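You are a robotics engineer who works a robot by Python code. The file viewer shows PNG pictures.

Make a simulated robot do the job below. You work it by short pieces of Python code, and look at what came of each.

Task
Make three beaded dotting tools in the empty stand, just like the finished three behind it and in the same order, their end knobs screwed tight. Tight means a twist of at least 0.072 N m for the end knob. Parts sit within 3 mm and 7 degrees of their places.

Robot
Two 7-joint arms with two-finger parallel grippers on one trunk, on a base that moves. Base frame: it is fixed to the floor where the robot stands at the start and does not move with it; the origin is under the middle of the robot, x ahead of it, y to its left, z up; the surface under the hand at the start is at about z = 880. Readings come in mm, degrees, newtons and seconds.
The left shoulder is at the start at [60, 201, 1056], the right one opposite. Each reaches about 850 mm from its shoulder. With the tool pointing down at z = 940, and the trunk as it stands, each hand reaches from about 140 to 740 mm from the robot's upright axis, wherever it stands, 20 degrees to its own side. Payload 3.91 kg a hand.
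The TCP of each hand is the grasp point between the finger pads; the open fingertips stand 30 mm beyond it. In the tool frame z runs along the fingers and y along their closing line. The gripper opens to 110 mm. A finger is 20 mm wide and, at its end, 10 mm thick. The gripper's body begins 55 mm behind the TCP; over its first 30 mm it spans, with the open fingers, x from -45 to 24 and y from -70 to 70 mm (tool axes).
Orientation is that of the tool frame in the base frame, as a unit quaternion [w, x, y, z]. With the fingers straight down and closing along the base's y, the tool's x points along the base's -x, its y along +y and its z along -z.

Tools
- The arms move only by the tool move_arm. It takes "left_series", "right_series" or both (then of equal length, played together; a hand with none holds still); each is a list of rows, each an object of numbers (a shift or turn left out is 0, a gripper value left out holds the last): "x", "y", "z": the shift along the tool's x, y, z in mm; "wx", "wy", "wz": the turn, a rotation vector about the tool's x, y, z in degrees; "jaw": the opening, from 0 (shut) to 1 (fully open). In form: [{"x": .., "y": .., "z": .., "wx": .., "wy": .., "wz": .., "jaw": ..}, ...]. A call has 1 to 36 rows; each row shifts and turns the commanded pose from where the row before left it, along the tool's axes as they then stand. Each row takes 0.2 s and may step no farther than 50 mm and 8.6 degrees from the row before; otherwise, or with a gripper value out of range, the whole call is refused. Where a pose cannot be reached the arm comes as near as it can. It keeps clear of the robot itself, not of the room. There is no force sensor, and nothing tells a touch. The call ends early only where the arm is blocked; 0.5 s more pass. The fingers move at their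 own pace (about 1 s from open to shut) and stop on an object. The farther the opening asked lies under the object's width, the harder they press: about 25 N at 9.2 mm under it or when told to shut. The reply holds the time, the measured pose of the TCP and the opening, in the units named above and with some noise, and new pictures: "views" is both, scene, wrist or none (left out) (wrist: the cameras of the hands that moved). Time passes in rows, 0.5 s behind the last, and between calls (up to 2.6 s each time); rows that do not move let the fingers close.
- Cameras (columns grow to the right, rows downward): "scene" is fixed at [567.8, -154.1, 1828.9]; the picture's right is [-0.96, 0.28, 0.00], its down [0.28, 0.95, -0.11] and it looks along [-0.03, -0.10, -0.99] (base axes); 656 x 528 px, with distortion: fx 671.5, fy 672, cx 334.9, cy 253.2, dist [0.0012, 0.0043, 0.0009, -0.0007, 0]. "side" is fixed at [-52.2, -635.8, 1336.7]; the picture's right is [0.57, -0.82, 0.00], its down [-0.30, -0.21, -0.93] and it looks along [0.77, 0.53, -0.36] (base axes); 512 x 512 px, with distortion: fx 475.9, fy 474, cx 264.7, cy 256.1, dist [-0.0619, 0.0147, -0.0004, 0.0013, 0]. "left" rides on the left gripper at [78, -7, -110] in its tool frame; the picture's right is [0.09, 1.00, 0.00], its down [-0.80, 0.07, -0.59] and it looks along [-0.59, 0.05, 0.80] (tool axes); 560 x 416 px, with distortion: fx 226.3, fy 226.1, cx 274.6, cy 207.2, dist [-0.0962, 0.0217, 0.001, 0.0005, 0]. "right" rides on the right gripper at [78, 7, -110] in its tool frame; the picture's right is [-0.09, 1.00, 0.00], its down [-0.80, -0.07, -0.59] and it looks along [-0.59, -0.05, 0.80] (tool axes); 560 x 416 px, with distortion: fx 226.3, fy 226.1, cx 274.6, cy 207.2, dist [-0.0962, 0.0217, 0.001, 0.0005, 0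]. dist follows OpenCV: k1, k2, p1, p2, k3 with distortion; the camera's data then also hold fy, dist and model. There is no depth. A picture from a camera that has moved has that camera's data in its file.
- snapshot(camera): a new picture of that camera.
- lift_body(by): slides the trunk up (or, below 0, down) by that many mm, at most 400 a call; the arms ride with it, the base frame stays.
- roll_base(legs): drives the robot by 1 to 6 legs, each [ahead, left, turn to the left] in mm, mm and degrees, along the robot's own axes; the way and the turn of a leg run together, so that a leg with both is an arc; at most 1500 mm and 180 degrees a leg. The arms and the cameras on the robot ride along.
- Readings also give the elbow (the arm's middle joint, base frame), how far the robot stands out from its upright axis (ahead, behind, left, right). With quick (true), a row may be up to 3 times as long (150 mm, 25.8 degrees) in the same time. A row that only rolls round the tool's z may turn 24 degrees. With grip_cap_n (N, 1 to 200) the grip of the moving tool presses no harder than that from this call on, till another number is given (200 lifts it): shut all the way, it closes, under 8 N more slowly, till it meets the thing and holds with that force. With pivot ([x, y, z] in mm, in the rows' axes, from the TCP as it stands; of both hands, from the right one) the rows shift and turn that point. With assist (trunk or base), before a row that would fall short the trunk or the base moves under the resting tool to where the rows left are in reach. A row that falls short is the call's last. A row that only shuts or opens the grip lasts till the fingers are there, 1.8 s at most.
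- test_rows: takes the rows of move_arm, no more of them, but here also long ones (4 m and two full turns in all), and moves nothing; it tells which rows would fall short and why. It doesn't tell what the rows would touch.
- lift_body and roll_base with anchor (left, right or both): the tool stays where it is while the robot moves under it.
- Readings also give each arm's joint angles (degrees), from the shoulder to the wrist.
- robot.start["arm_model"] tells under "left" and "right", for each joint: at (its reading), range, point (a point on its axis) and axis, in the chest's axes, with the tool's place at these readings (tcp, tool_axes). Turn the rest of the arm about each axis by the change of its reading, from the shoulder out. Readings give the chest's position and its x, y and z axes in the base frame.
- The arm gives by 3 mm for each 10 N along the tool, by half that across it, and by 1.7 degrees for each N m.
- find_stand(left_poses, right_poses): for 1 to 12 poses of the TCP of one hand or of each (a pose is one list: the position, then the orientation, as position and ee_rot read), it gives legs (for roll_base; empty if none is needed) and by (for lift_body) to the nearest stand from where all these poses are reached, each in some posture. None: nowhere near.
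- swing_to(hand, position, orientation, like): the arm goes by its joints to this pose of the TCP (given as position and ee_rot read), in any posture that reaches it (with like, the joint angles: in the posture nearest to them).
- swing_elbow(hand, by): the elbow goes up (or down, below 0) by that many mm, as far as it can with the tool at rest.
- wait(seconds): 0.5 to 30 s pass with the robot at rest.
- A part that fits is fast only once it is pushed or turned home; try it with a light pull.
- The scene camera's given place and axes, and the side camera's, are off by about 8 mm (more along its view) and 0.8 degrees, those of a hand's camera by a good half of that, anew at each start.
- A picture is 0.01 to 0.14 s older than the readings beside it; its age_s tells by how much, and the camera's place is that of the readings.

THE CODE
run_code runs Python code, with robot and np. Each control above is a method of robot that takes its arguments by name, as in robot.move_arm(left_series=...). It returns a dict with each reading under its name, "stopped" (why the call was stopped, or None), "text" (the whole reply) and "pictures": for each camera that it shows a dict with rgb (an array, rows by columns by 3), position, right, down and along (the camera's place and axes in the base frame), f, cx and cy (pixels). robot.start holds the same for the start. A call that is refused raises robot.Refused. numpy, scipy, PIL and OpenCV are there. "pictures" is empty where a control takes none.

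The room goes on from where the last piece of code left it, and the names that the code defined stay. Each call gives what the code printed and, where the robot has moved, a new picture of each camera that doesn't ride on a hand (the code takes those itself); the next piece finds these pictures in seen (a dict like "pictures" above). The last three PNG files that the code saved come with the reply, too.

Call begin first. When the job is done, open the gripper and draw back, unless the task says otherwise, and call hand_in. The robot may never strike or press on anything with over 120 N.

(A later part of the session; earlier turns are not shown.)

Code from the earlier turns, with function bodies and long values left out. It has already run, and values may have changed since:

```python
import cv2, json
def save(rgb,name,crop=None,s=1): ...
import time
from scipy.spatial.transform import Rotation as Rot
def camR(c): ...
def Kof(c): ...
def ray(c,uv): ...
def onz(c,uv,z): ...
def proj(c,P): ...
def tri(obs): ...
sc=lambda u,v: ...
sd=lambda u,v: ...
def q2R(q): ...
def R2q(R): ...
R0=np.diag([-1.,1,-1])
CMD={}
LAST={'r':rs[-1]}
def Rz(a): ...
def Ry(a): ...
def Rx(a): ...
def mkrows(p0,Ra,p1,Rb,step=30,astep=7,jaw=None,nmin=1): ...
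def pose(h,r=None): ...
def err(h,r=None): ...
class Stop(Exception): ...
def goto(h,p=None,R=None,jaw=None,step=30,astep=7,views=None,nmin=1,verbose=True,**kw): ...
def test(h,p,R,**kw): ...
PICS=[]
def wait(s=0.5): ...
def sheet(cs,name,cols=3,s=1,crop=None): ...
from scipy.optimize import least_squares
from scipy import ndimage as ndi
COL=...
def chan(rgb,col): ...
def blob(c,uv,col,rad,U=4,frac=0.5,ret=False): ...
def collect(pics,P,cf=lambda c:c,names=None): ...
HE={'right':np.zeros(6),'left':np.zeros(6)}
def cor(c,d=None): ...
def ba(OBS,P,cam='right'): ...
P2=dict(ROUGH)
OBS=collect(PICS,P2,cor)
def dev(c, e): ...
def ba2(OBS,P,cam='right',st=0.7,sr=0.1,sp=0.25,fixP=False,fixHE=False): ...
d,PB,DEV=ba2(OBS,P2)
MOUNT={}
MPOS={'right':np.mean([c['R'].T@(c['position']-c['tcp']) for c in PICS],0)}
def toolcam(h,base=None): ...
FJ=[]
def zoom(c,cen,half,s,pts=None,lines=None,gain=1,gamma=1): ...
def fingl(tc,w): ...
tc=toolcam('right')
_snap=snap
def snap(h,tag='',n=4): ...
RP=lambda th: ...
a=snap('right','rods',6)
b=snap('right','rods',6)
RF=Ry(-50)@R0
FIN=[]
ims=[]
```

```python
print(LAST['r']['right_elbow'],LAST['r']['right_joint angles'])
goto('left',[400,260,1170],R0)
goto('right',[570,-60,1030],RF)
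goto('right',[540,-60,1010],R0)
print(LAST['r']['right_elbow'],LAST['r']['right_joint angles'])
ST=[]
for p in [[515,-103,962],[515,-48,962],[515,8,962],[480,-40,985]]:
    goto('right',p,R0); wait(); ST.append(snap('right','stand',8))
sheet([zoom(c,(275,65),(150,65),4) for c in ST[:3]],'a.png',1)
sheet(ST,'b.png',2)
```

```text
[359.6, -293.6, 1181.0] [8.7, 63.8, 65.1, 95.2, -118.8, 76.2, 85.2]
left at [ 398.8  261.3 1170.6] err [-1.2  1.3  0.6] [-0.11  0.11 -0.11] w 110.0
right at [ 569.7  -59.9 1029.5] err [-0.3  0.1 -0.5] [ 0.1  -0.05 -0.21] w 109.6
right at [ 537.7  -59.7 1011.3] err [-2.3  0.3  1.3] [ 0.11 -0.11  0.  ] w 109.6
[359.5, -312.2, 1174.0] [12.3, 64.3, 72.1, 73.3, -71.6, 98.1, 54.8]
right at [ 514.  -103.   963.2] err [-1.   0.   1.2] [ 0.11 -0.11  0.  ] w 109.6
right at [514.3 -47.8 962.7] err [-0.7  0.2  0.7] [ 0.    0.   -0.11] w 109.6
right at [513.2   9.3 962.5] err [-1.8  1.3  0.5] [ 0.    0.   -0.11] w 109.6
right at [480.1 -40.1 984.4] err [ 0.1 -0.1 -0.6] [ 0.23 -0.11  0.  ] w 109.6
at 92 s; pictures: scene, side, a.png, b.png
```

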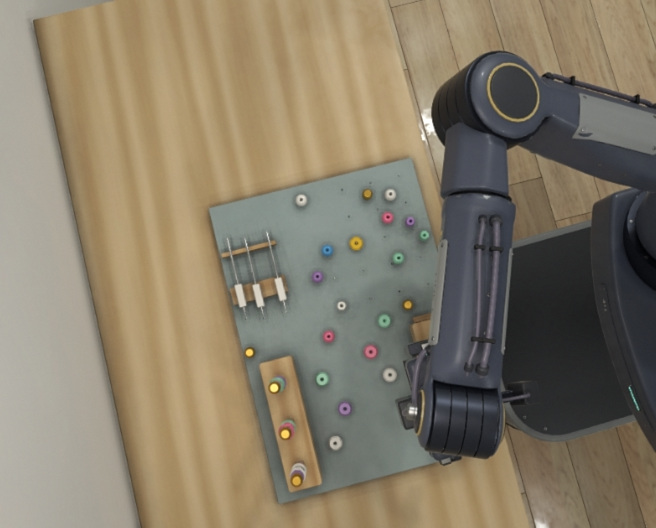

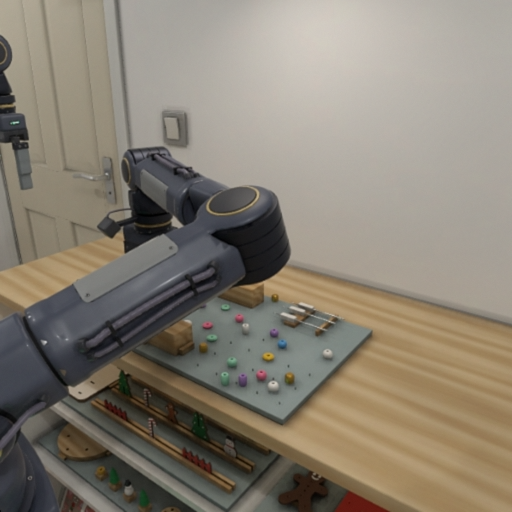

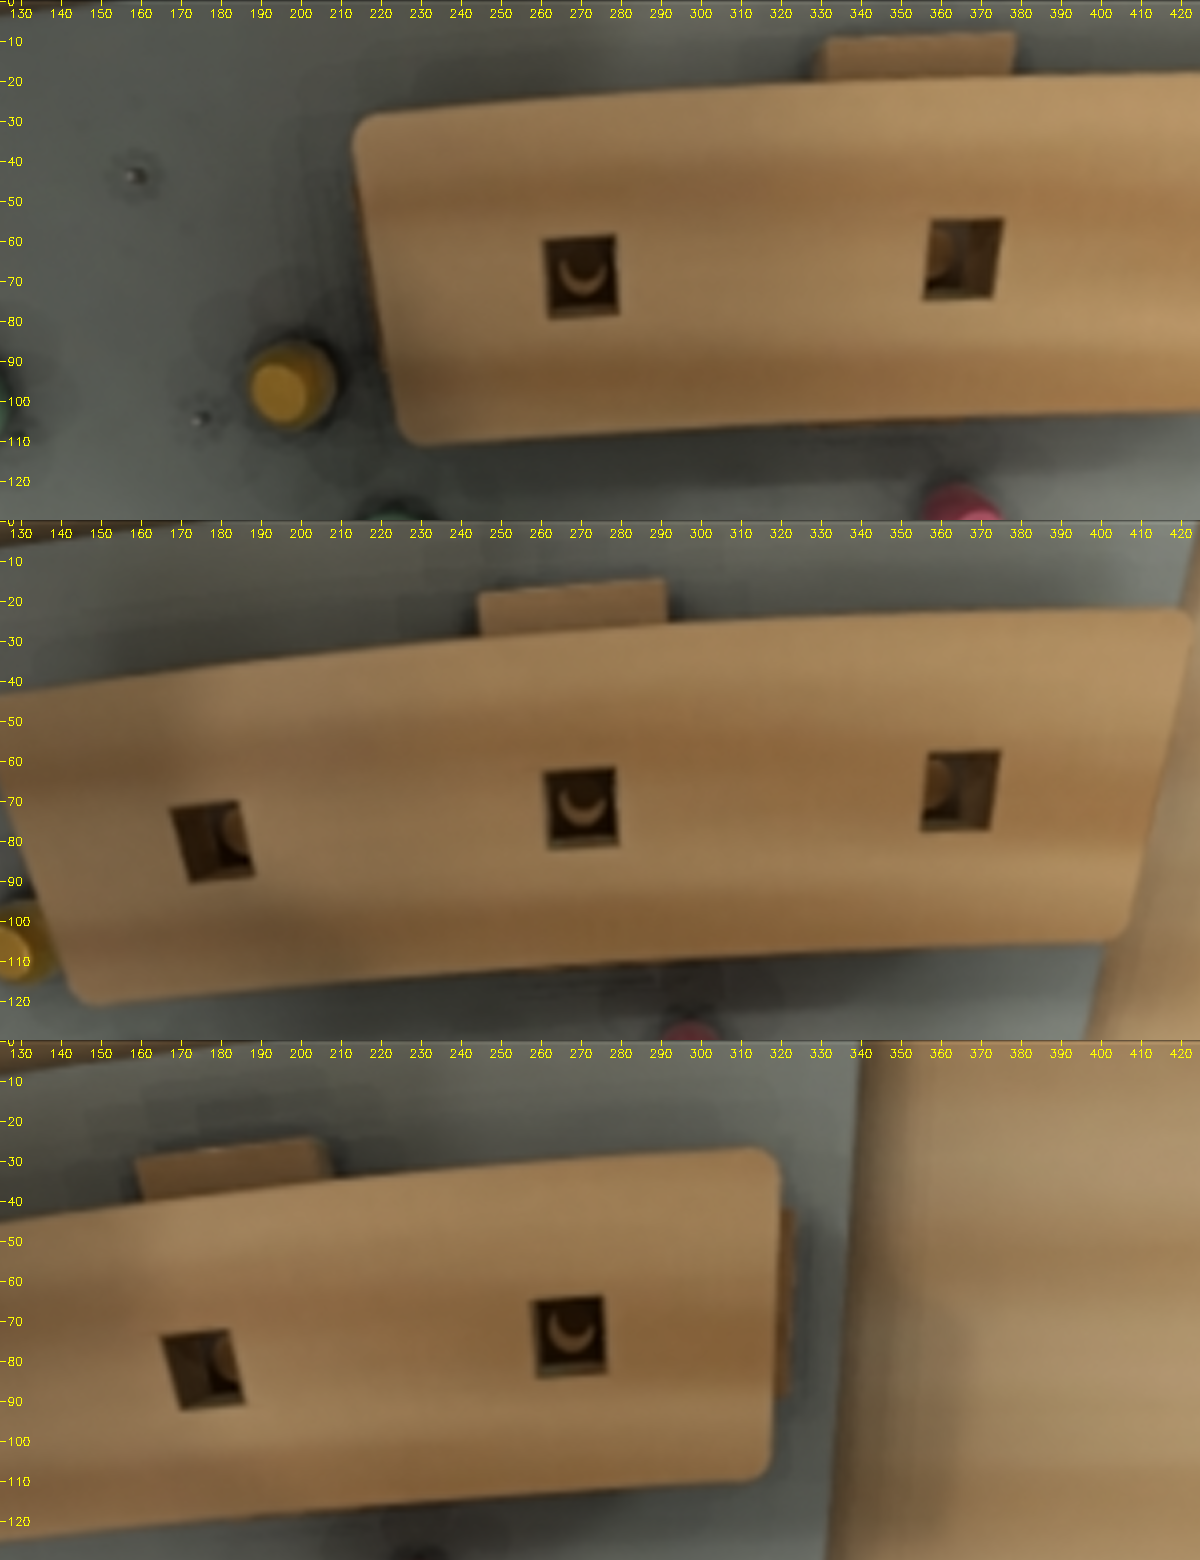

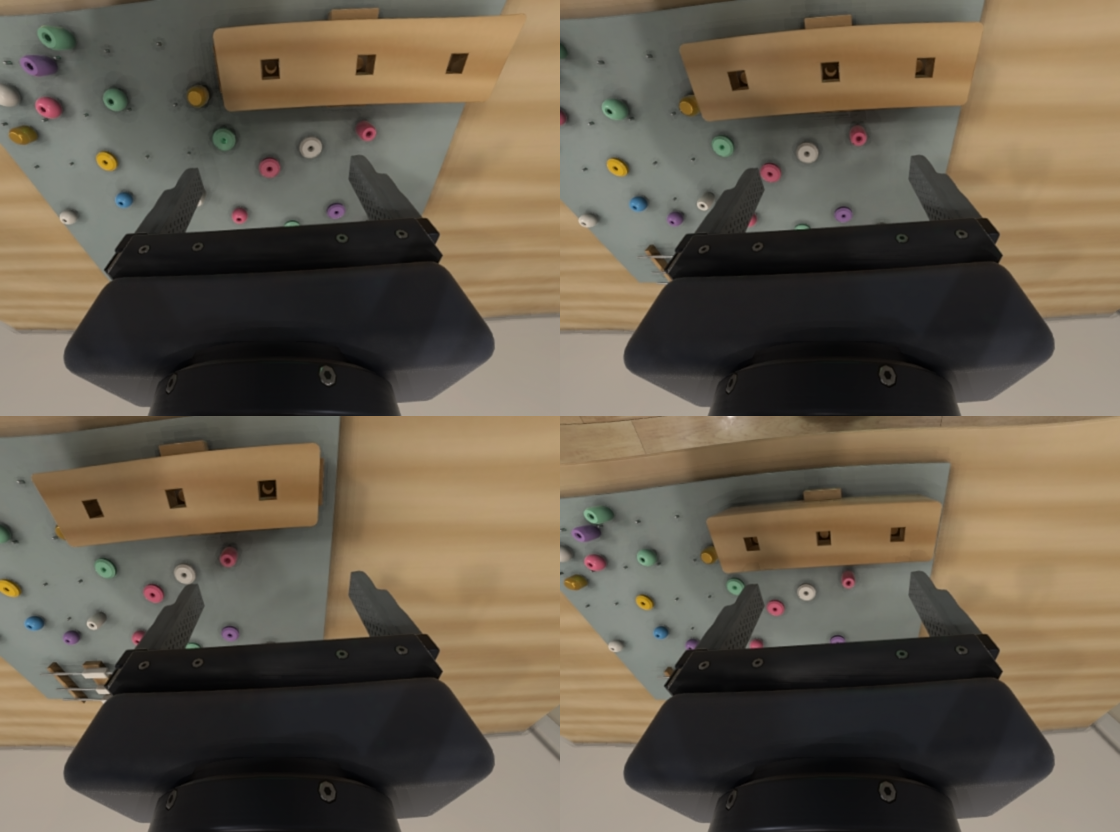

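```python
import itertools
def boxpts(xs,ys,zs): return np.array(list(itertools.product(xs,ys,zs)),float)
def gmask(h,w,dil=2):
    tc=toolcam(h); m=np.zeros((416,560),np.uint8)
    for s in(1,-1):
        for B in [boxpts([-10.5,10.5],[s*w/2,s*(w/2+10.5)],[0,30]),boxpts([-11,11],[s*w/2,s*(w/2+15.5)],[-55,1])]:
            cv2.fillConvexPoly(m,cv2.convexHull(np.round(proj(tc,B)).astype(np.int32)),1)
    ys=np.linspace(-75,75,15)
    top=proj(tc,[[15,y,-55] for y in ys])
    cv2.fillPoly(m,[np.round(np.r_[top,[[520,350],[440,415],[120,415],[40,350]]]).astype(np.int32)],1)
    return ndi.binary_dilation(m>0,iterations=dil)
m=gmask('right',110); im=ST[0]['rgb'].copy(); im[m]=im[m]*0.5+[100,0,0]
m=gmask('right',21.7); im2=FJ[2]['rgb'].copy(); im2[m]=im2[m]*0.5+[100,0,0]
sheet([im,im2],'b.png',2)
def collect(pics,P,cf=cor,names=None,extra_mask=None):
    O=[]
    for c in pics:
        cc=cf(c); gm=gmask(c['cam'],c['w'])
        if extra_mask is not None: gm=gm|extra_mask
        for k in names or P:
            if COL[k]=='w' or k.startswith('knob'): continue
            q=(np.array(P[k])-cc['position'])@camR(cc)
            if q[2]<50 or np.hypot(q[0],q[1])/q[2]>1.4: continue
            uv=proj(cc,P[k]); rad=c['f']*19/q[2]
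            b=blob(c,uv,COL[k],rad)
            if b is None or b['sol']<0.95 or np.linalg.norm(b['uv']-uv)>4: continue
            pp=np.round(b['pts']).astype(int)
            if gm[np.clip(pp[:,1],0,415),np.clip(pp[:,0],0,559)].any(): continue
            O.append((c['id'],k,b['uv'],b))
    return O
for c in PICS:
    U_,_,Vt=np.linalg.svd(camR(c)); c['R']=U_@Vt@MOUNT['right'].T; c['tcp']=c['position']-c['R']@MPOS['right']
OBS=collect(PICS,P2)
d,PB,DEV=ba2(OBS,P2,sp=0.15,sr=0.08); HE['right']=d; P2.update(PB)
def loc0(c): return dev(cor(c),DEV.get(c['id'],np.zeros(6)))
bad=[(o[0],o[1],proj(loc0(PICS[o[0]]),P2[o[1]])-o[2]) for o in OBS]
for b in bad:
    if np.linalg.norm(b[2])>0.45: print('outlier',b)
OBS=[o for o,b in zip(OBS,bad) if np.linalg.norm(b[2])<=0.45]
d,PB,DEV=ba2(OBS,P2,sp=0.15,sr=0.08); HE['right']=d; P2.update(PB)
for k in PB: print(k,PB[k])
for i in DEV:
    if i>17: print(i,PICS[i]['tag'],sum(o[0]==i for o in OBS),DEV[i])
print(toolcam('right')['position'])
def edgefind(img,uv,nrm,search=3,sign=0,tang=1.0):
    t=np.arange(-search-1.5,search+1.51,0.25); tg=np.c_[-nrm[:,1],nrm[:,0]]
    prof=0
    for o in(-tang*.5,0,tang*.5):
        P=uv[:,None,:]+t[None,:,None]*nrm[:,None,:]+o*tg[:,None,:]
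        prof=prof+ndi.map_coordinates(img,[P[...,1],P[...,0]],order=3,mode='nearest')/3
    g=ndi.gaussian_filter1d(prof,2,axis=1,order=1,mode='nearest')*4
    g=abs(g) if sign==0 else g*sign
    k=g[:,6:-6].argmax(1)+6; i=np.arange(len(k))
    a,b,c_=g[i,k-1],g[i,k],g[i,k+1]; off=np.clip(0.5*(a-c_)/(a-2*b+c_-1e-9),-1,1)
    ok=(k>6)&(k<len(t)-7)
    return t[k]+off*0.25,b*ok
def measure_edges(c,P,T,img,search=3,sign=0,minstr=3,mask=None):
    # P: 3D points, T: 3D tangents; returns index, measured uv, normal (left of the tangent in the picture)
    q=(P-c['position'])@camR(c); uv=proj(c,P).reshape(-1,2); t=proj(c,P+0.1*T).reshape(-1,2)-uv; t/=np.linalg.norm(t,axis=1,keepdims=True)+1e-12
    n=np.c_[t[:,1],-t[:,0]]; H,W=img.shape
    ok=(q[:,2]>30)&(np.hypot(q[:,0],q[:,1])<1.5*q[:,2])&(uv[:,0]>4)&(uv[:,0]<W-5)&(uv[:,1]>4)&(uv[:,1]<H-5)
    if mask is not None: ok&=~mask[np.clip(np.nan_to_num(uv[:,1]),0,H-1).astype(int),np.clip(np.nan_to_num(uv[:,0]),0,W-1).astype(int)]
    idx=np.where(ok)[0]
    if len(idx)==0: return idx,np.zeros((0,2)),np.zeros((0,2))
    o,s=edgefind(img,uv[idx],n[idx],search,sign); g=s>minstr
    return idx[g],(uv[idx]+o[:,None]*n[idx])[g],n[idx][g]
def holepts(x):
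    # x: cx,cy,z,yaw,pitch,size
    P=[];T=[];Rr=Rz(x[3])
    for k in(-1,0,1):
        for a in(0,90,180,270):
            Ra=Rr@Rz(a)
            for s in(-3,-1,1,3):
                P.append(np.array(x[:3])+Rr@[0,k*x[4],0]+Ra@[x[5]/2,s,0]);T.append(Ra@[0,1,0])
    return np.array(P),np.array(T)
xh=np.array([448,-43,931,-1.7,55,10.8])
views=[loc0(c) for c in ST]+[loc0(PICS[i]) for i in(1,8,15,16,17)]
for it,srch in enumerate([5,2.5,1.5]):
    P,T=holepts(xh); M=[measure_edges(c,P,T,c['rgb'][...,0],srch,-1 if 0 else 0,5,gmask('right',c['w'])) for c in views]
    def f(x):
        P,_=holepts(x); return np.concatenate([((proj(c,P[m[0]])-m[1])*m[2]).sum(1) for c,m in zip(views,M) if len(m[0])>1])
    s=least_squares(f,xh,loss='cauchy',f_scale=0.4); xh=s.x; print(xh,np.median(abs(s.fun)),len(s.fun))
def sq(cen,yaw,a): return np.array([np.array(cen)+Rz(yaw)@[sx*a/2,sy*a/2,0] for sx,sy in[(1,1),(-1,1),(-1,-1),(1,-1),(1,1)]])
HOLE={i+1:xh[:3]+Rz(xh[3])@[0,(1-i)*xh[4],0] for i in range(3)}; print(HOLE)
sheet([zoom(c,proj(c,HOLE[k]),16,10,lines=[proj(c,sq(HOLE[k],xh[3],xh[5]))]) for c in views[:4] for k in (3,2,1)],'a.png',3)
```

```text
rms px 0.23366315008844626 HE [ 0.15  4.45 -8.26 -0.31  0.13 -0.18] sd [0.33 0.42 0.44 0.06 0.05 0.07]
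outlier (1, 'gd2', array([-0.22,  0.99]))
outlier (5, 'pucyl', array([-0.05, -0.56]))
outlier (10, 'pucyl', array([ 0.62, -0.07]))
outlier (11, 'yd', array([-0.01,  0.54]))
outlier (12, 'pcyl', array([-0.06, -0.75]))
outlier (27, 'gd2', array([0.11, 3.23]))
outlier (28, 'gd2', array([0.51, 3.17]))
outlier (30, 'pucyl', array([-0.44,  0.28]))
outlier (30, 'pud', array([-0.03,  0.91]))
rms px 0.08102469092549741 HE [ 0.15  4.48 -8.18 -0.29  0.12 -0.17] sd [0.33 0.42 0.44 0.06 0.05 0.07]
blue [ 547.66 -260.32  899.36]
gcyl [ 412.11 -243.3   902.05]
gd1 [ 497.84 -144.48  895.25]
gd2 [602.86 -91.23 895.54]
gr [ 455.37 -222.61  899.06]
pcyl [498.19 -27.35 901.98]
pd [ 527.97 -108.64  895.37]
pr1 [ 453.5  -281.99  899.58]
pr2 [ 578.29 -144.72  899.29]
pucyl [ 425.53 -267.31  902.64]
pud [583.47 -44.44 895.54]
pur [ 571.01 -228.41  899.44]
yd [ 505.79 -259.19  895.5 ]
18 jaw 10 [ 0.33 -0.09 -0.37 -0.   -0.01 -0.01]
19 jaw 10 [ 0.37 -0.14 -0.36 -0.01 -0.01 -0.01]
20 jaw 11 [-1.3  -0.29  0.17  0.01  0.02  0.09]
21 jaw 11 [ 0.18  0.87 -0.05  0.04 -0.01  0.05]
22 rods 7 [ 0.36  0.44 -0.35  0.01 -0.    0.06]
23 rods 8 [ 0.21 -0.32  0.91  0.02  0.05  0.02]
24 fin 3 [-1.24  0.28 -0.19 -0.03  0.03  0.01]
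25 fin 2 [-0.56 -0.98 -0.76 -0.02  0.02  0.  ]
26 fin 3 [ 1.15  0.21  0.41 -0.01 -0.01  0.02]
27 stand 11 [ 0.64  0.98  0.28 -0.    0.06  0.03]
28 stand 7 [-0.38 -0.05  0.18 -0.02 -0.01  0.03]
29 stand 6 [ 0.16 -0.03  0.09  0.05  0.01 -0.02]
30 stand 6 [-0.63  0.07 -0.46  0.02  0.02 -0.03]
[  79.49    7.65 -119.09]
[447.43 -44.6  933.5   -1.45  55.    10.41] 0.112553649109337 404
[447.42 -44.61 933.53  -1.45  55.    10.39] 0.10867712322406559 408
[447.42 -44.61 933.53  -1.45  55.    10.39] 0.10869735757790251 408
{1: array([448.82,  10.38, 933.53]), 2: array([447.42, -44.61, 933.53]), 3: array([446.03, -99.59, 933.53])}
at 92 s; pictures: b.png, a.png
```

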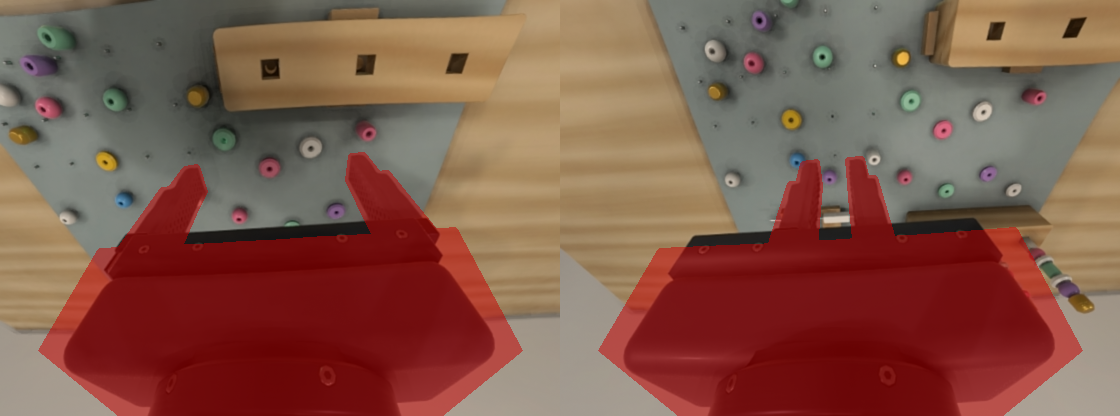

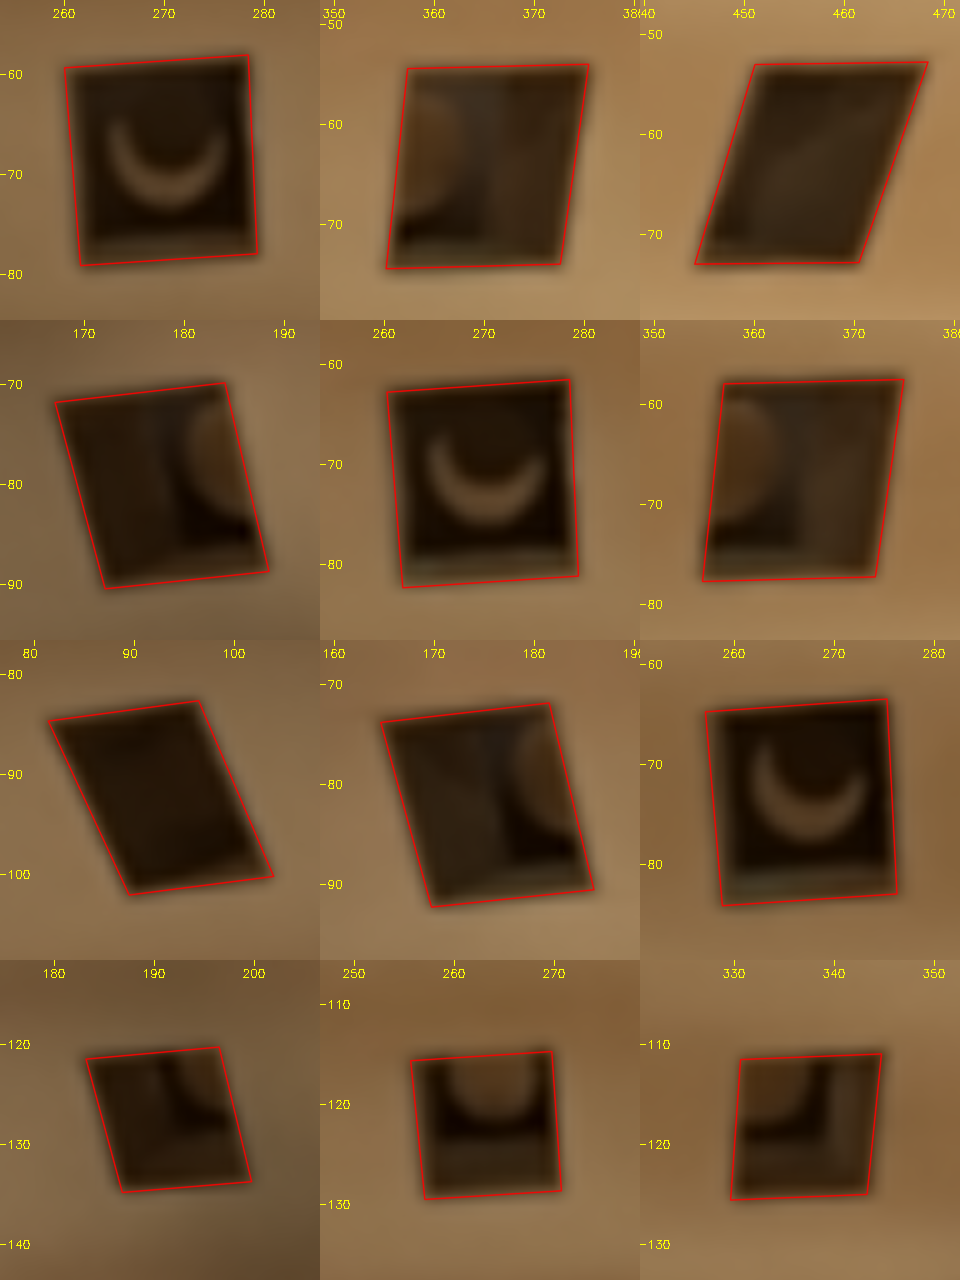

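```python
def gmask(h,w,dil=2):
    tc=toolcam(h); m=np.zeros((416,560),np.uint8)
    for s in(1,-1):
        for B in [boxpts([-10.5,10.5],[s*w/2,s*(w/2+10.5)],[0,30]),boxpts([-11,11],[s*w/2,s*(w/2+15.5)],[-55,1])]:
            cv2.fillConvexPoly(m,cv2.convexHull(np.round(proj(tc,B)).astype(np.int32)),1)
    ys=np.linspace(-72,72,15)
    top=proj(tc,[[22,y,-55] for y in ys])
    cv2.fillPoly(m,[np.round(np.r_[top,[[505,350],[440,415],[120,415],[50,350]]]).astype(np.int32)],1)
    return ndi.binary_dilation(m>0,iterations=dil)
def rectpts(cen,yaw,a,b,na=3,nb=8,sides=(0,1,2,3),inset=1.8):
    P=[];T=[];Rr=Rz(yaw)
    for k in sides:
        Ra=Rr@Rz(90*k); h,l,n=(a/2,b/2,nb) if k%2==0 else (b/2,a/2,na)
        for s in np.linspace(-l+inset,l-inset,n): P.append(np.array(cen)+Ra@[h,s,0]);T.append(Ra@[0,1,0])
    return np.array(P),np.array(T)
def rect(cen,yaw,a,b): return np.array([np.array(cen)+Rz(yaw)@[sx*a/2,sy*b/2,0] for sx,sy in[(1,1),(-1,1),(-1,-1),(1,-1),(1,1)]])
def fitedges(views,model,x0,imgf,searches=(4,2,1.5),minstr=4,prior=None,sign=0):
    x=np.array(x0,float)
    for srch in searches:
        P,T=model(x); M=[measure_edges(c,P,T,imgf(c),srch,sign,minstr,gmask(c['cam'],c['w']) if c['cam'] in HE and not c.get('nomask') else None) for c in views]
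        def f(x):
            P,_=model(x); r=[((proj(c,P[m[0]]).reshape(-1,2)-m[1])*m[2]).sum(1) for c,m in zip(views,M) if len(m[0])>0]
            if prior is not None: r.append((x-np.array(x0))/np.array(prior)*0.2)
            return np.concatenate(r)
        s=least_squares(f,x,loss='cauchy',f_scale=0.3); x=s.x
    return x,np.median(abs(s.fun)),len(s.fun)
va,vb=loc0(PICS[22]),loc0(PICS[23])
views=[va,vb]+[loc0(PICS[i]) for i in(5,7,14)]
HND={}
for k,(ua,ub) in {1:((243,105),(252,162.5)),2:((287.3,101),(289.5,159.7)),3:((320.3,108),(318.7,165.5))}.items():
    p=tri([(va,ua),(vb,ub)]); p=onz(va,ua,909)
    x,e,n=fitedges(views,lambda x:rectpts(x[:3],x[3],x[4],x[5]),[*p,-1.5,10,34],lambda c:c['rgb'][...,2],(2.5,1.5,1))
    print(k,p,x,e,n); HND[k]=x
sheet([zoom(c,proj(c,HND[2][:3]),(60,35),7,lines=[proj(c,rect(x[:3],*x[3:])) for x in HND.values()]) for c in views[:4]],'a.png',2)
# mat edges
def matpts(x):
    P,T=rectpts([x[0],x[1],x[2]],x[3],x[4],x[5],30,30,inset=8); return P,T
views=[loc0(c) for c in PICS[:18]]+[va,vb]+[loc0(c) for c in ST]
x,e,n=fitedges(views,matpts,[548,-150,892,-1.5,295,419],lambda c:c['rgb'][...,0]-c['rgb'][...,2],(8,4,2),2)
print('mat',x,e,n); MAT=x
ims=[]
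for i in(0,5,13,22):
    c=loc0(PICS[i]); ims.append(zoom(c,(280,120),(280,120),1.5,lines=[proj(c,matpts(x)[0][j*30:j*30+30]) for j in range(4) if ((matpts(x)[0][j*30:j*30+30]-c['position'])@c['along']).min()>80]))
sheet(ims,'b.png',2)
```

```text
1 [ 624.61 -224.42  909.  ] [ 624.67 -225.05  909.28   -1.21    9.64   31.6 ] 0.14563716345940622 104
2 [ 656.18 -224.42  909.  ] [ 656.13 -225.1   909.61   -1.29    9.68   31.55] 0.17220652602200492 109
3 [ 679.55 -230.93  909.  ] [ 679.66 -231.58  909.49   -1.22    9.65   31.65] 0.2022028620391384 87
mat [ 549.44 -152.54  891.39   -1.44  299.36  418.94] 0.14751456252754994 951
at 92 s; pictures: a.png, b.png
```

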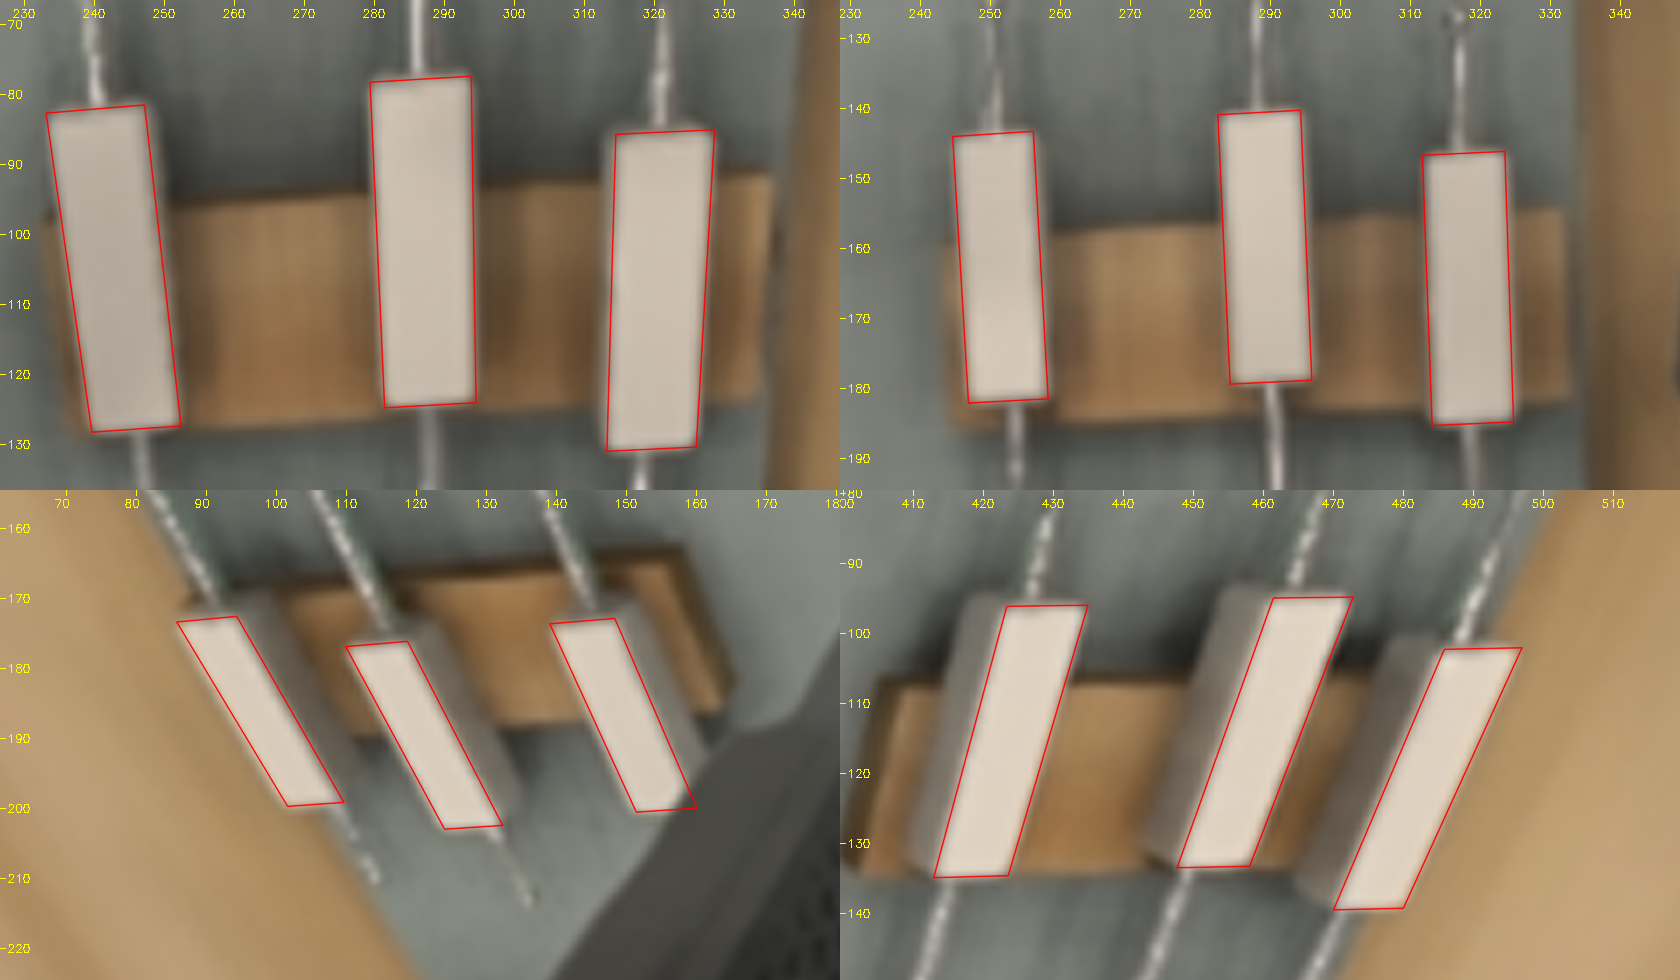

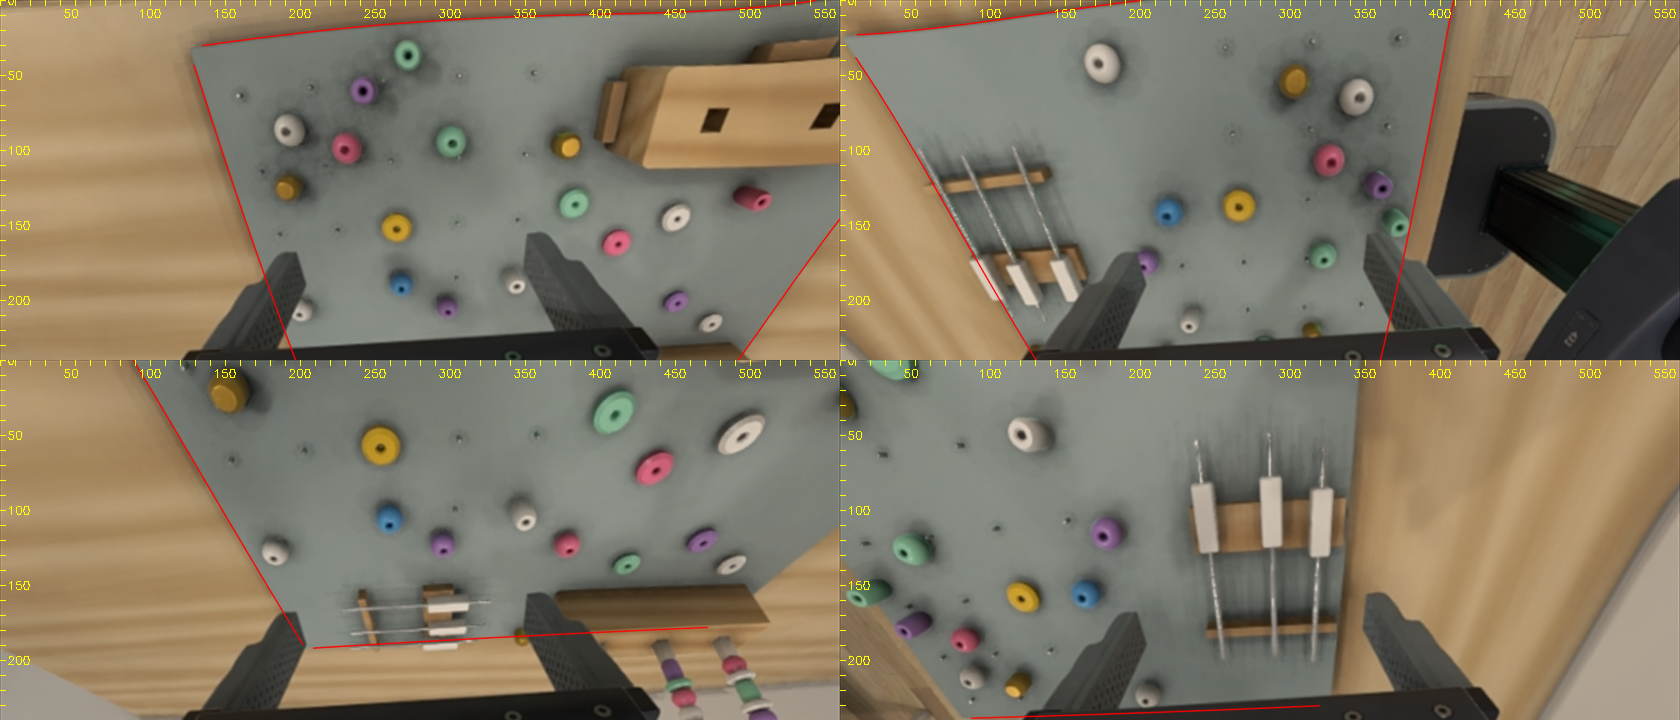

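```python
def fingmodel(x,w):
    # x: shift(3), thickness, inner gap extra, half width, taper
    P=[];T=[]
    for s in(1,-1):
        for z in np.linspace(6,24,7): P.append([x[5],s*(w/2+x[3]+x[6]*(30-z)/30),z]);T.append([0,0,1])
        for y in np.linspace(2,7,4): P.append([x[5],s*(w/2+y),30]);T.append([0,1,0])
        if w>40:
            for z in np.linspace(6,26,7): P.append([-x[5],s*(w/2+x[4]),z]);T.append([0,0,1])
            for xx in np.linspace(-7,7,5): P.append([xx,s*(w/2+x[4]),30]);T.append([1,0,0])
    return np.array(P,float)+x[:3],np.array(T,float)
tc=toolcam('right')
x=np.array([0,0.4,0,10,0.4,10,0.])
for srch in(2.5,1.5):
    M=[]
    for c in FJ:
        P,T=fingmodel(x,c['w']); M.append(measure_edges(tc,P,T,c['rgb'].mean(2),srch,0,6))
    def f(x): return np.concatenate([((proj(tc,fingmodel(x,c['w'])[0][m[0]])-m[1])*m[2]).sum(1) for c,m in zip(FJ,M)])
    s=least_squares(f,x,loss='cauchy',f_scale=0.2); x=s.x; print(x,np.median(abs(s.fun)),len(s.fun),np.sqrt(np.diag(np.linalg.inv(s.jac.T@s.jac)))*0.15)
FX=x
sheet([zoom(c,(275,185),(110,35),6,pts=proj(tc,fingmodel(x,c['w'])[0]),gamma=0.7) for c in FJ[:3]],'a.png',1)
# bead shapes: superellipse solid of revolution, via support function
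def support(n,R,H,p):
    q=p/(p-1); return ((R*np.hypot(n[:,0],n[:,1]))**q+(H*abs(n[:,2]))**q)**(1/q)
def planes(c,b,nang=24):
    d=ray(c,b['hull']); m=d.mean(0); m/=np.linalg.norm(m)
    e1=np.cross(m,[0.3,0.9,0.1]);e1/=np.linalg.norm(e1);e2=np.cross(m,e1)
    xy=np.c_[d@e1,d@e2]/(d@m)[:,None]; N=[]
    for a in np.arange(nang)*2*np.pi/nang:
        h=(xy@[np.cos(a),np.sin(a)]).max(); n=np.cos(a)*e1+np.sin(a)*e2-h*m; N.append(n/np.linalg.norm(n))
    return np.array(N)
for k in PB:
    L=[(loc0(PICS[o[0]]),o[3]) for o in OBS if o[1]==k]; NN=[(c['position'],planes(c,b)) for c,b in L]
    def f(x): return np.concatenate([N@(x[:3]-p)+support(N,x[3],x[4],x[5])+x[6]*np.linalg.norm(x[:3]-p)/226 for p,N in NN]+[[x[6]*2]])
    s=least_squares(f,[*P2[k],7,6,2.5,0],loss='soft_l1',f_scale=0.2,bounds=([-1e4]*3+[1,1,1.5,-2],[1e4]*3+[20,20,20,2]))
    print(k,len(L),s.x,'bottom',round(s.x[2]-s.x[4],2),np.std(s.fun).round(2))
```

```text
[-0.03  0.36  0.6  10.62  1.03  9.71 -0.36] 0.150097685279747 135 [0.09 0.02 0.18 0.1  0.06 0.05 0.16]
[-0.05  0.35  0.63 10.68  1.04  9.7  -0.44] 0.15554178840319713 135 [0.09 0.02 0.19 0.11 0.06 0.05 0.17]
blue 21 [ 547.73 -260.32  899.3     8.28    8.26    1.95   -0.4 ] bottom 891.04 0.13
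gcyl 16 [ 412.22 -243.31  901.4     6.94   10.75    2.86   -0.27] bottom 890.65 0.24
gd1 22 [ 498.04 -144.54  895.33    9.71    1.38   20.      0.03] bottom 893.95 0.17
gd2 16 [602.98 -91.29 895.62   9.71   4.74   2.49  -0.06] bottom 890.88 0.17
gr 24 [ 455.51 -222.62  898.95    8.58    9.5     1.63   -0.18] bottom 889.45 0.24
pcyl 16 [498.25 -27.36 901.35   6.51  10.65   3.33  -0.27] bottom 890.7 0.17
pd 20 [ 528.14 -108.71  895.42    9.8     3.43    3.32   -0.19] bottom 891.99 0.11
pr1 23 [ 453.63 -281.96  899.51    8.31    8.29    1.92   -0.18] bottom 891.22 0.17
pr2 16 [ 578.42 -144.74  899.22    8.12    8.      2.02   -0.12] bottom 891.21 0.14
pucyl 18 [ 425.62 -267.25  901.97    6.81   10.9     2.97   -0.44] bottom 891.06 0.24
pud 17 [583.65 -44.46 895.53   9.59   4.6    2.38  -0.13] bottom 890.93 0.13
pur 18 [ 571.07 -228.39  899.42    8.27    8.16    1.93   -0.31] bottom 891.27 0.16
yd 23 [ 505.92 -259.19  895.61    9.91    3.95    2.88   -0.43] bottom 891.66 0.14
at 92 s; pictures: a.png
```

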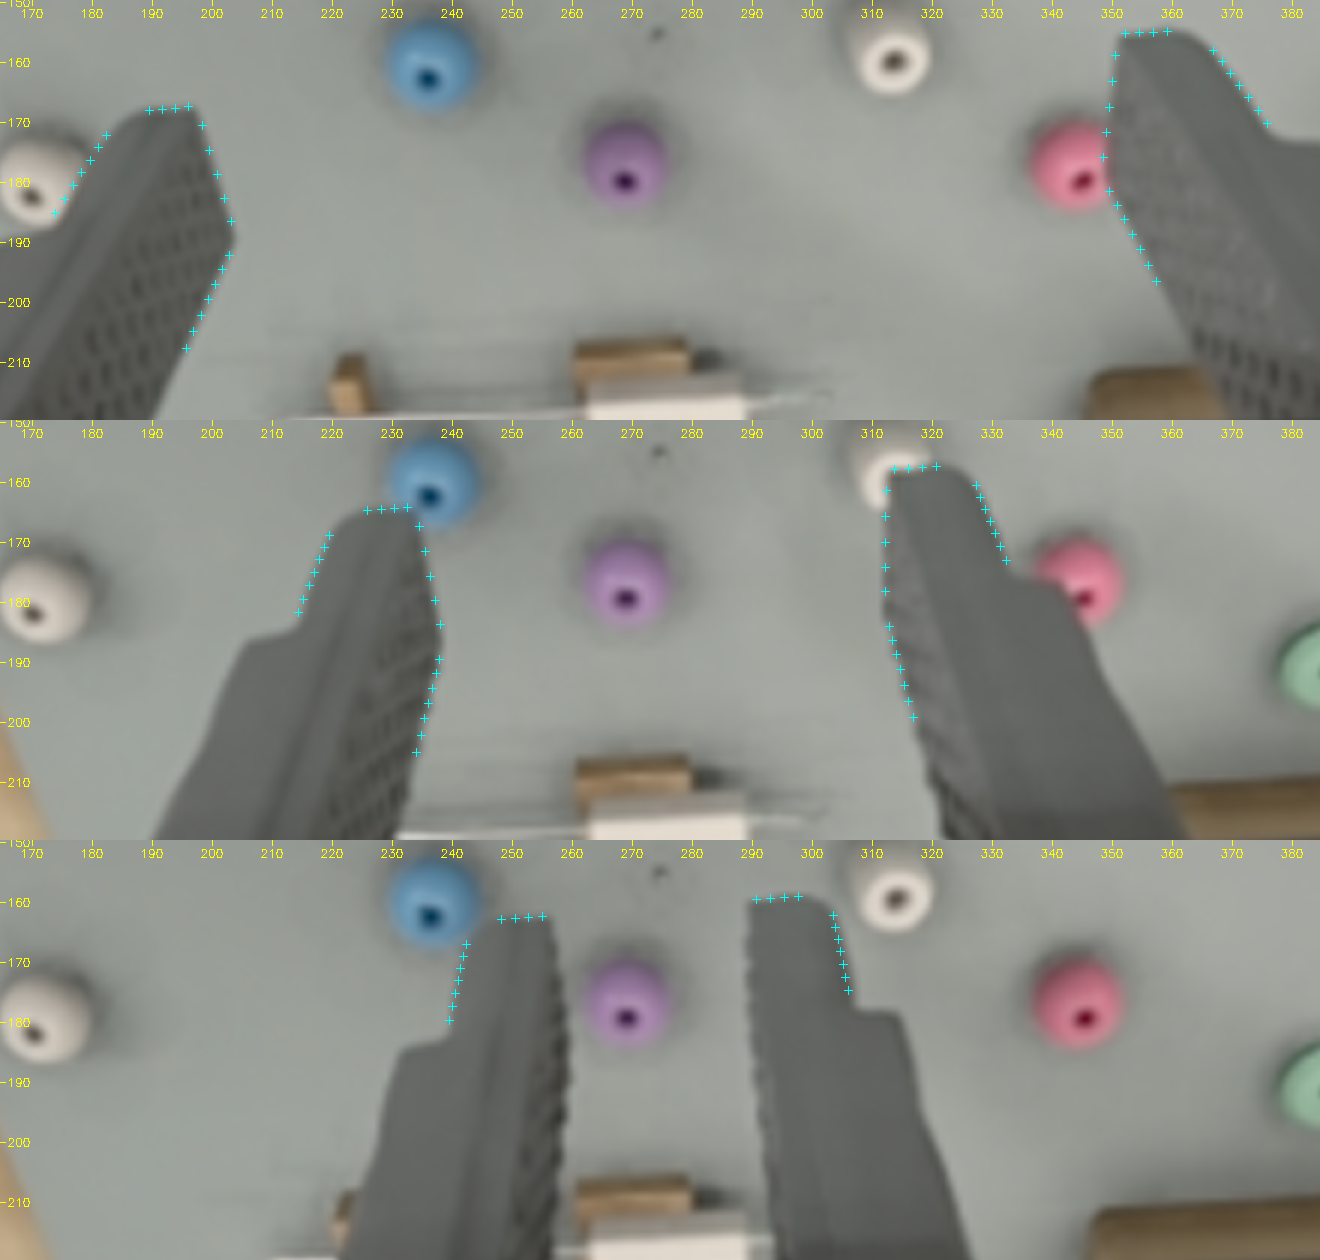

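```python
HE['right'][:3]+=MOUNT['right'].T@np.array([0,-0.35,-0.5]); print(toolcam('right')['position'])
OBS=collect(PICS,P2,loc0)
OBS=[o for o in OBS if np.linalg.norm(proj(loc0(PICS[o[0]]),P2[o[1]])-o[2])<1.2]
OBS=[o for o in OBS if (o[0],o[1]) not in [(b[0],b[1]) for b in bad if np.linalg.norm(b[2])>0.45]]
d,PB,DEV=ba2(OBS,P2,sp=0.15,sr=0.08,fixHE=True); P2.update(PB)
views=[loc0(c) for c in ST]+[loc0(PICS[i]) for i in(1,8,15,16,17)]
xh,e,n=fitedges(views,holepts,xh,lambda c:c['rgb'][...,0],(2.5,1.5),5); print(xh,e,n)
HOLE={i+1:xh[:3]+Rz(xh[3])@[0,(1-i)*xh[4],0] for i in range(3)}
views=[loc0(PICS[i]) for i in(22,23,5,7,14)]
for k in HND:
    HND[k],e,n=fitedges(views,lambda x:rectpts(x[:3],x[3],x[4],x[5]),HND[k],lambda c:c['rgb'][...,2],(2,1.5,1)); print(k,HND[k],e)
views=[loc0(c) for c in PICS[:18]]+[loc0(PICS[i]) for i in(22,23)]+[loc0(c) for c in ST]
def matvis(c,x):
    q=Rz(x[3]).T@(c['position']-x[:3]); return np.repeat([q[0]<x[4]/2,q[1]<x[5]/2,-q[0]<x[4]/2,-q[1]<x[5]/2],30)
x=MAT.copy()
for srch in(2,1.5):
    P,T=matpts(x); M=[]
    for c in views:
        m=measure_edges(c,P,T,c['rgb'][...,0]-c['rgb'][...,2],srch,0,5,gmask('right',c['w'])); g=matvis(c,x)[m[0]]; M.append([a[g] for a in m])
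    s=least_squares(lambda x:np.concatenate([((proj(c,matpts(x)[0][m[0]]).reshape(-1,2)-m[1])*m[2]).sum(1) for c,m in zip(views,M) if len(m[0])]),x,loss='cauchy',f_scale=0.3); x=s.x
MAT=x; print('mat',MAT,np.median(abs(s.fun)),len(s.fun))
ONMAT=set(PB); HOLEFREE={1,2,3}
def localize(c,st=0.9,sr=0.06,mask=None,verbose=False,e0=None,names=None):
    c0=cor(c); e=np.zeros(6) if e0 is None else np.array(e0,float); gm=gmask(c['cam'],c['w'])
    if mask is not None: gm=gm|mask
    HP,HT=holepts(xh); hk=np.repeat([3,2,1],16); hs=np.isin(hk,list(HOLEFREE)); HP,HT=HP[hs],HT[hs]
    MP,MT=matpts(MAT); v=matvis(c0,MAT); MP,MT=MP[v],MT[v]
    for it,srch in enumerate((3,1.5)):
        cc=dev(c0,e)
        O=collect([c],P2,lambda _:cc,[k for k in (names or ONMAT)],mask) if (names or ONMAT) else []
        X=np.array([P2[o[1]] for o in O]).reshape(-1,3); UV=np.array([o[2] for o in O]).reshape(-1,2)
        steep=len(HP)>0 and (cc['position'][2]-xh[2])/np.linalg.norm(cc['position']-xh[:3])>0.45
        mh=measure_edges(cc,HP,HT,c['rgb'][...,0],srch,0,8,gm) if steep else [np.zeros(0,int)]
        mm=measure_edges(cc,MP,MT,c['rgb'][...,0]-c['rgb'][...,2],srch,0,6,gm)
        def f(e):
            k=dev(c0,e); r=[]
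            if len(X): r.append(((proj(k,X).reshape(-1,2)-UV)/0.13).ravel())
            if len(mh[0]): r.append(((proj(k,HP[mh[0]]).reshape(-1,2)-mh[1])*mh[2]).sum(1)/0.3)
            if len(mm[0]): r.append(((proj(k,MP[mm[0]]).reshape(-1,2)-mm[1])*mm[2]).sum(1)/0.7)
            return np.concatenate(r+[e/np.r_[[st]*3,[sr]*3]])
        s=least_squares(f,e,loss='soft_l1',f_scale=3); s=least_squares(f,s.x,loss='cauchy',f_scale=2); e=s.x
    o=dev(c0,e); o['sd']=np.sqrt(np.diag(np.linalg.inv(s.jac.T@s.jac))); o['nlm']=(len(X),len(mh[0]),len(mm[0])); o['res']=np.median(abs(s.fun))
    if verbose: print('loc',o['nlm'],'res %.2f'%o['res'],'dev',e,'sd',o['sd'][:3])
    return o
t=time.time()
for i in(0,5,13,22,23,27,30):
    o=localize(PICS[i],verbose=True); print('    ba ',DEV[i])
print(time.time()-t)
def look(h,tag='',n=3,**kw): return localize(snap(h,tag,n),**kw)
def rvec(R): return np.degrees(Rot.from_matrix(R).as_rotvec())
def servo(h,p,R=None,tol=0.25,atol=0.25,iters=5,gain=0.9,verbose=True,**kw):
    p=np.array(p,float)
    for i in range(iters+1):
        c=look(h,'servo',**kw); e=p-c['tcp']; w=np.zeros(3) if R is None else rvec(R@c['R'].T)
        if verbose: print('  servo',i,'miss',e,w,c['nlm'],'sd',c['sd'][:3])
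        if (abs(e).max()<tol and abs(w).max()<atol) or i==iters: break
        if abs(e).max()>6: raise Stop('servo miss too large')
        goto(h,CMD[h][0]+gain*e,Rot.from_rotvec(np.radians(w*gain)).as_matrix()@CMD[h][1],verbose=False)
    return c
```

```text
[  79.49    7.3  -119.59]
rms px 0.08118232983958305 HE [-0.2   4.8  -8.56 -0.29  0.12 -0.17] sd [0. 0. 0. 0. 0. 0.]
[447.37 -44.97 934.07  -1.45  54.98  10.39] 0.10900013961776 408
1 [ 624.55 -225.34  909.83   -1.2     9.63   31.6 ] 0.1440879665774515
2 [ 656.   -225.39  910.14   -1.29    9.68   31.54] 0.16818397729224252
3 [ 679.53 -231.87  910.03   -1.21    9.66   31.64] 0.20266385090790562
mat [ 549.39 -152.88  892.01   -1.45  299.22  418.67] 0.13127178387481592 892
loc (11, 23, 48) res 0.17 dev [ 0.4  -0.7   0.37 -0.   -0.01 -0.02] sd [0.08 0.07 0.1 ]
    ba  [ 0.44 -0.7   0.4   0.01  0.01 -0.02]
loc (5, 0, 31) res 0.26 dev [-0.42  0.77 -0.37 -0.01  0.04 -0.08] sd [0.11 0.11 0.17]
    ba  [-0.42  0.75 -0.24  0.01  0.03 -0.1 ]
loc (8, 0, 37) res 0.21 dev [ 0.75 -1.37 -0.43  0.03 -0.01 -0.08] sd [0.12 0.1  0.11]
    ba  [ 0.8  -1.32 -0.46  0.02  0.01 -0.08]
loc (7, 0, 22) res 0.27 dev [ 0.59  0.15 -0.33  0.02 -0.01  0.07] sd [0.11 0.14 0.19]
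    ba  [ 0.58  0.15 -0.36  0.01 -0.    0.07]
loc (7, 0, 29) res 0.15 dev [ 0.37 -0.43  1.05  0.01  0.02  0.  ] sd [0.12 0.16 0.19]
    ba  [ 0.43 -0.39  1.04  0.01  0.03  0.01]
loc (11, 48, 30) res 0.29 dev [0.46 0.96 0.28 0.02 0.02 0.05] sd [0.04 0.05 0.06]
    ba  [0.59 0.99 0.26 0.   0.07 0.03]
loc (7, 48, 28) res 0.29 dev [-0.5   0.03 -0.73 -0.03  0.05 -0.04] sd [0.08 0.06 0.14]
    ba  [-0.66  0.05 -0.48  0.02  0.02 -0.03]
1.989438533782959
at 92 s; pictures: none, as the robot has not moved
```

```python
goto('right',[500,-260,1010],R0)
goto('right',[600,-300,1000],RP(0))
print(LAST['r']['right_elbow'],LAST['r']['right_joint angles'])
LC=[]
for p,R in [([500,100,1060],R0),([510,0,1000],R0),([520,-40,1010],Rz(-60)@R0),([520,-20,1010],Rz(-90)@Ry(-30)@R0),([500,-30,1020],Rz(30)@R0)]:
    goto('left',p,R); wait(); LC.append(snap('left','cal',4))
LC=LC[1:]
MOUNT['left']=Rot.from_matrix([c['R'].T@camR(c) for c in LC]).mean().as_matrix()
MPOS['left']=np.mean([c['R'].T@(c['position']-c['tcp']) for c in LC],0); print(MOUNT['left'],MPOS['left'])
ims=[]
for c in LC: ims.append(zoom(c,(280,130),(280,130),1.5,pts=proj(c,[P2[k] for k in PB if (P2[k]-c['position'])@c['along']>80]+list(HOLE.values()))))
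sheet(ims,'a.png',2)
```

```text
right at [ 498.2 -260.1 1010.4] err [-1.8 -0.1  0.4] [ 0.23 -0.11  0.  ] w 109.6
right at [ 597.7 -298.7 1001.1] err [-2.3  1.3  1.1] [ 0.32  0.16 -0.16] w 109.6
[301.4, -404.5, 1174.4] [31.5, 58.2, 67.3, 58.9, -70.1, 96.5, 109.8]
left at [ 499.   100.2 1059.1] err [-1.   0.2 -0.9] [ 0.    0.11 -0.11] w 110.0
left at [507.4   2.  999.2] err [-2.6  2.  -0.8] [0.23 0.11 0.11] w 110.0
left at [ 517.9  -37.5 1008.6] err [-2.1  2.5 -1.4] [ 0.04 -0.16  0.16] w 110.0
left at [ 518.   -17.2 1009.7] err [-2.   2.8 -0.3] [ 0.08  0.08 -0.02] w 110.0
left at [ 497.3  -28.9 1020.2] err [-2.7  1.1  0.2] [0.22 0.06 0.02] w 110.0
[[ 0.09 -0.8  -0.59]
 [ 1.    0.07  0.05]
 [-0.   -0.6   0.8 ]] [  77.07   -7.08 -110.76]
at 112 s; pictures: scene, side, a.png
```

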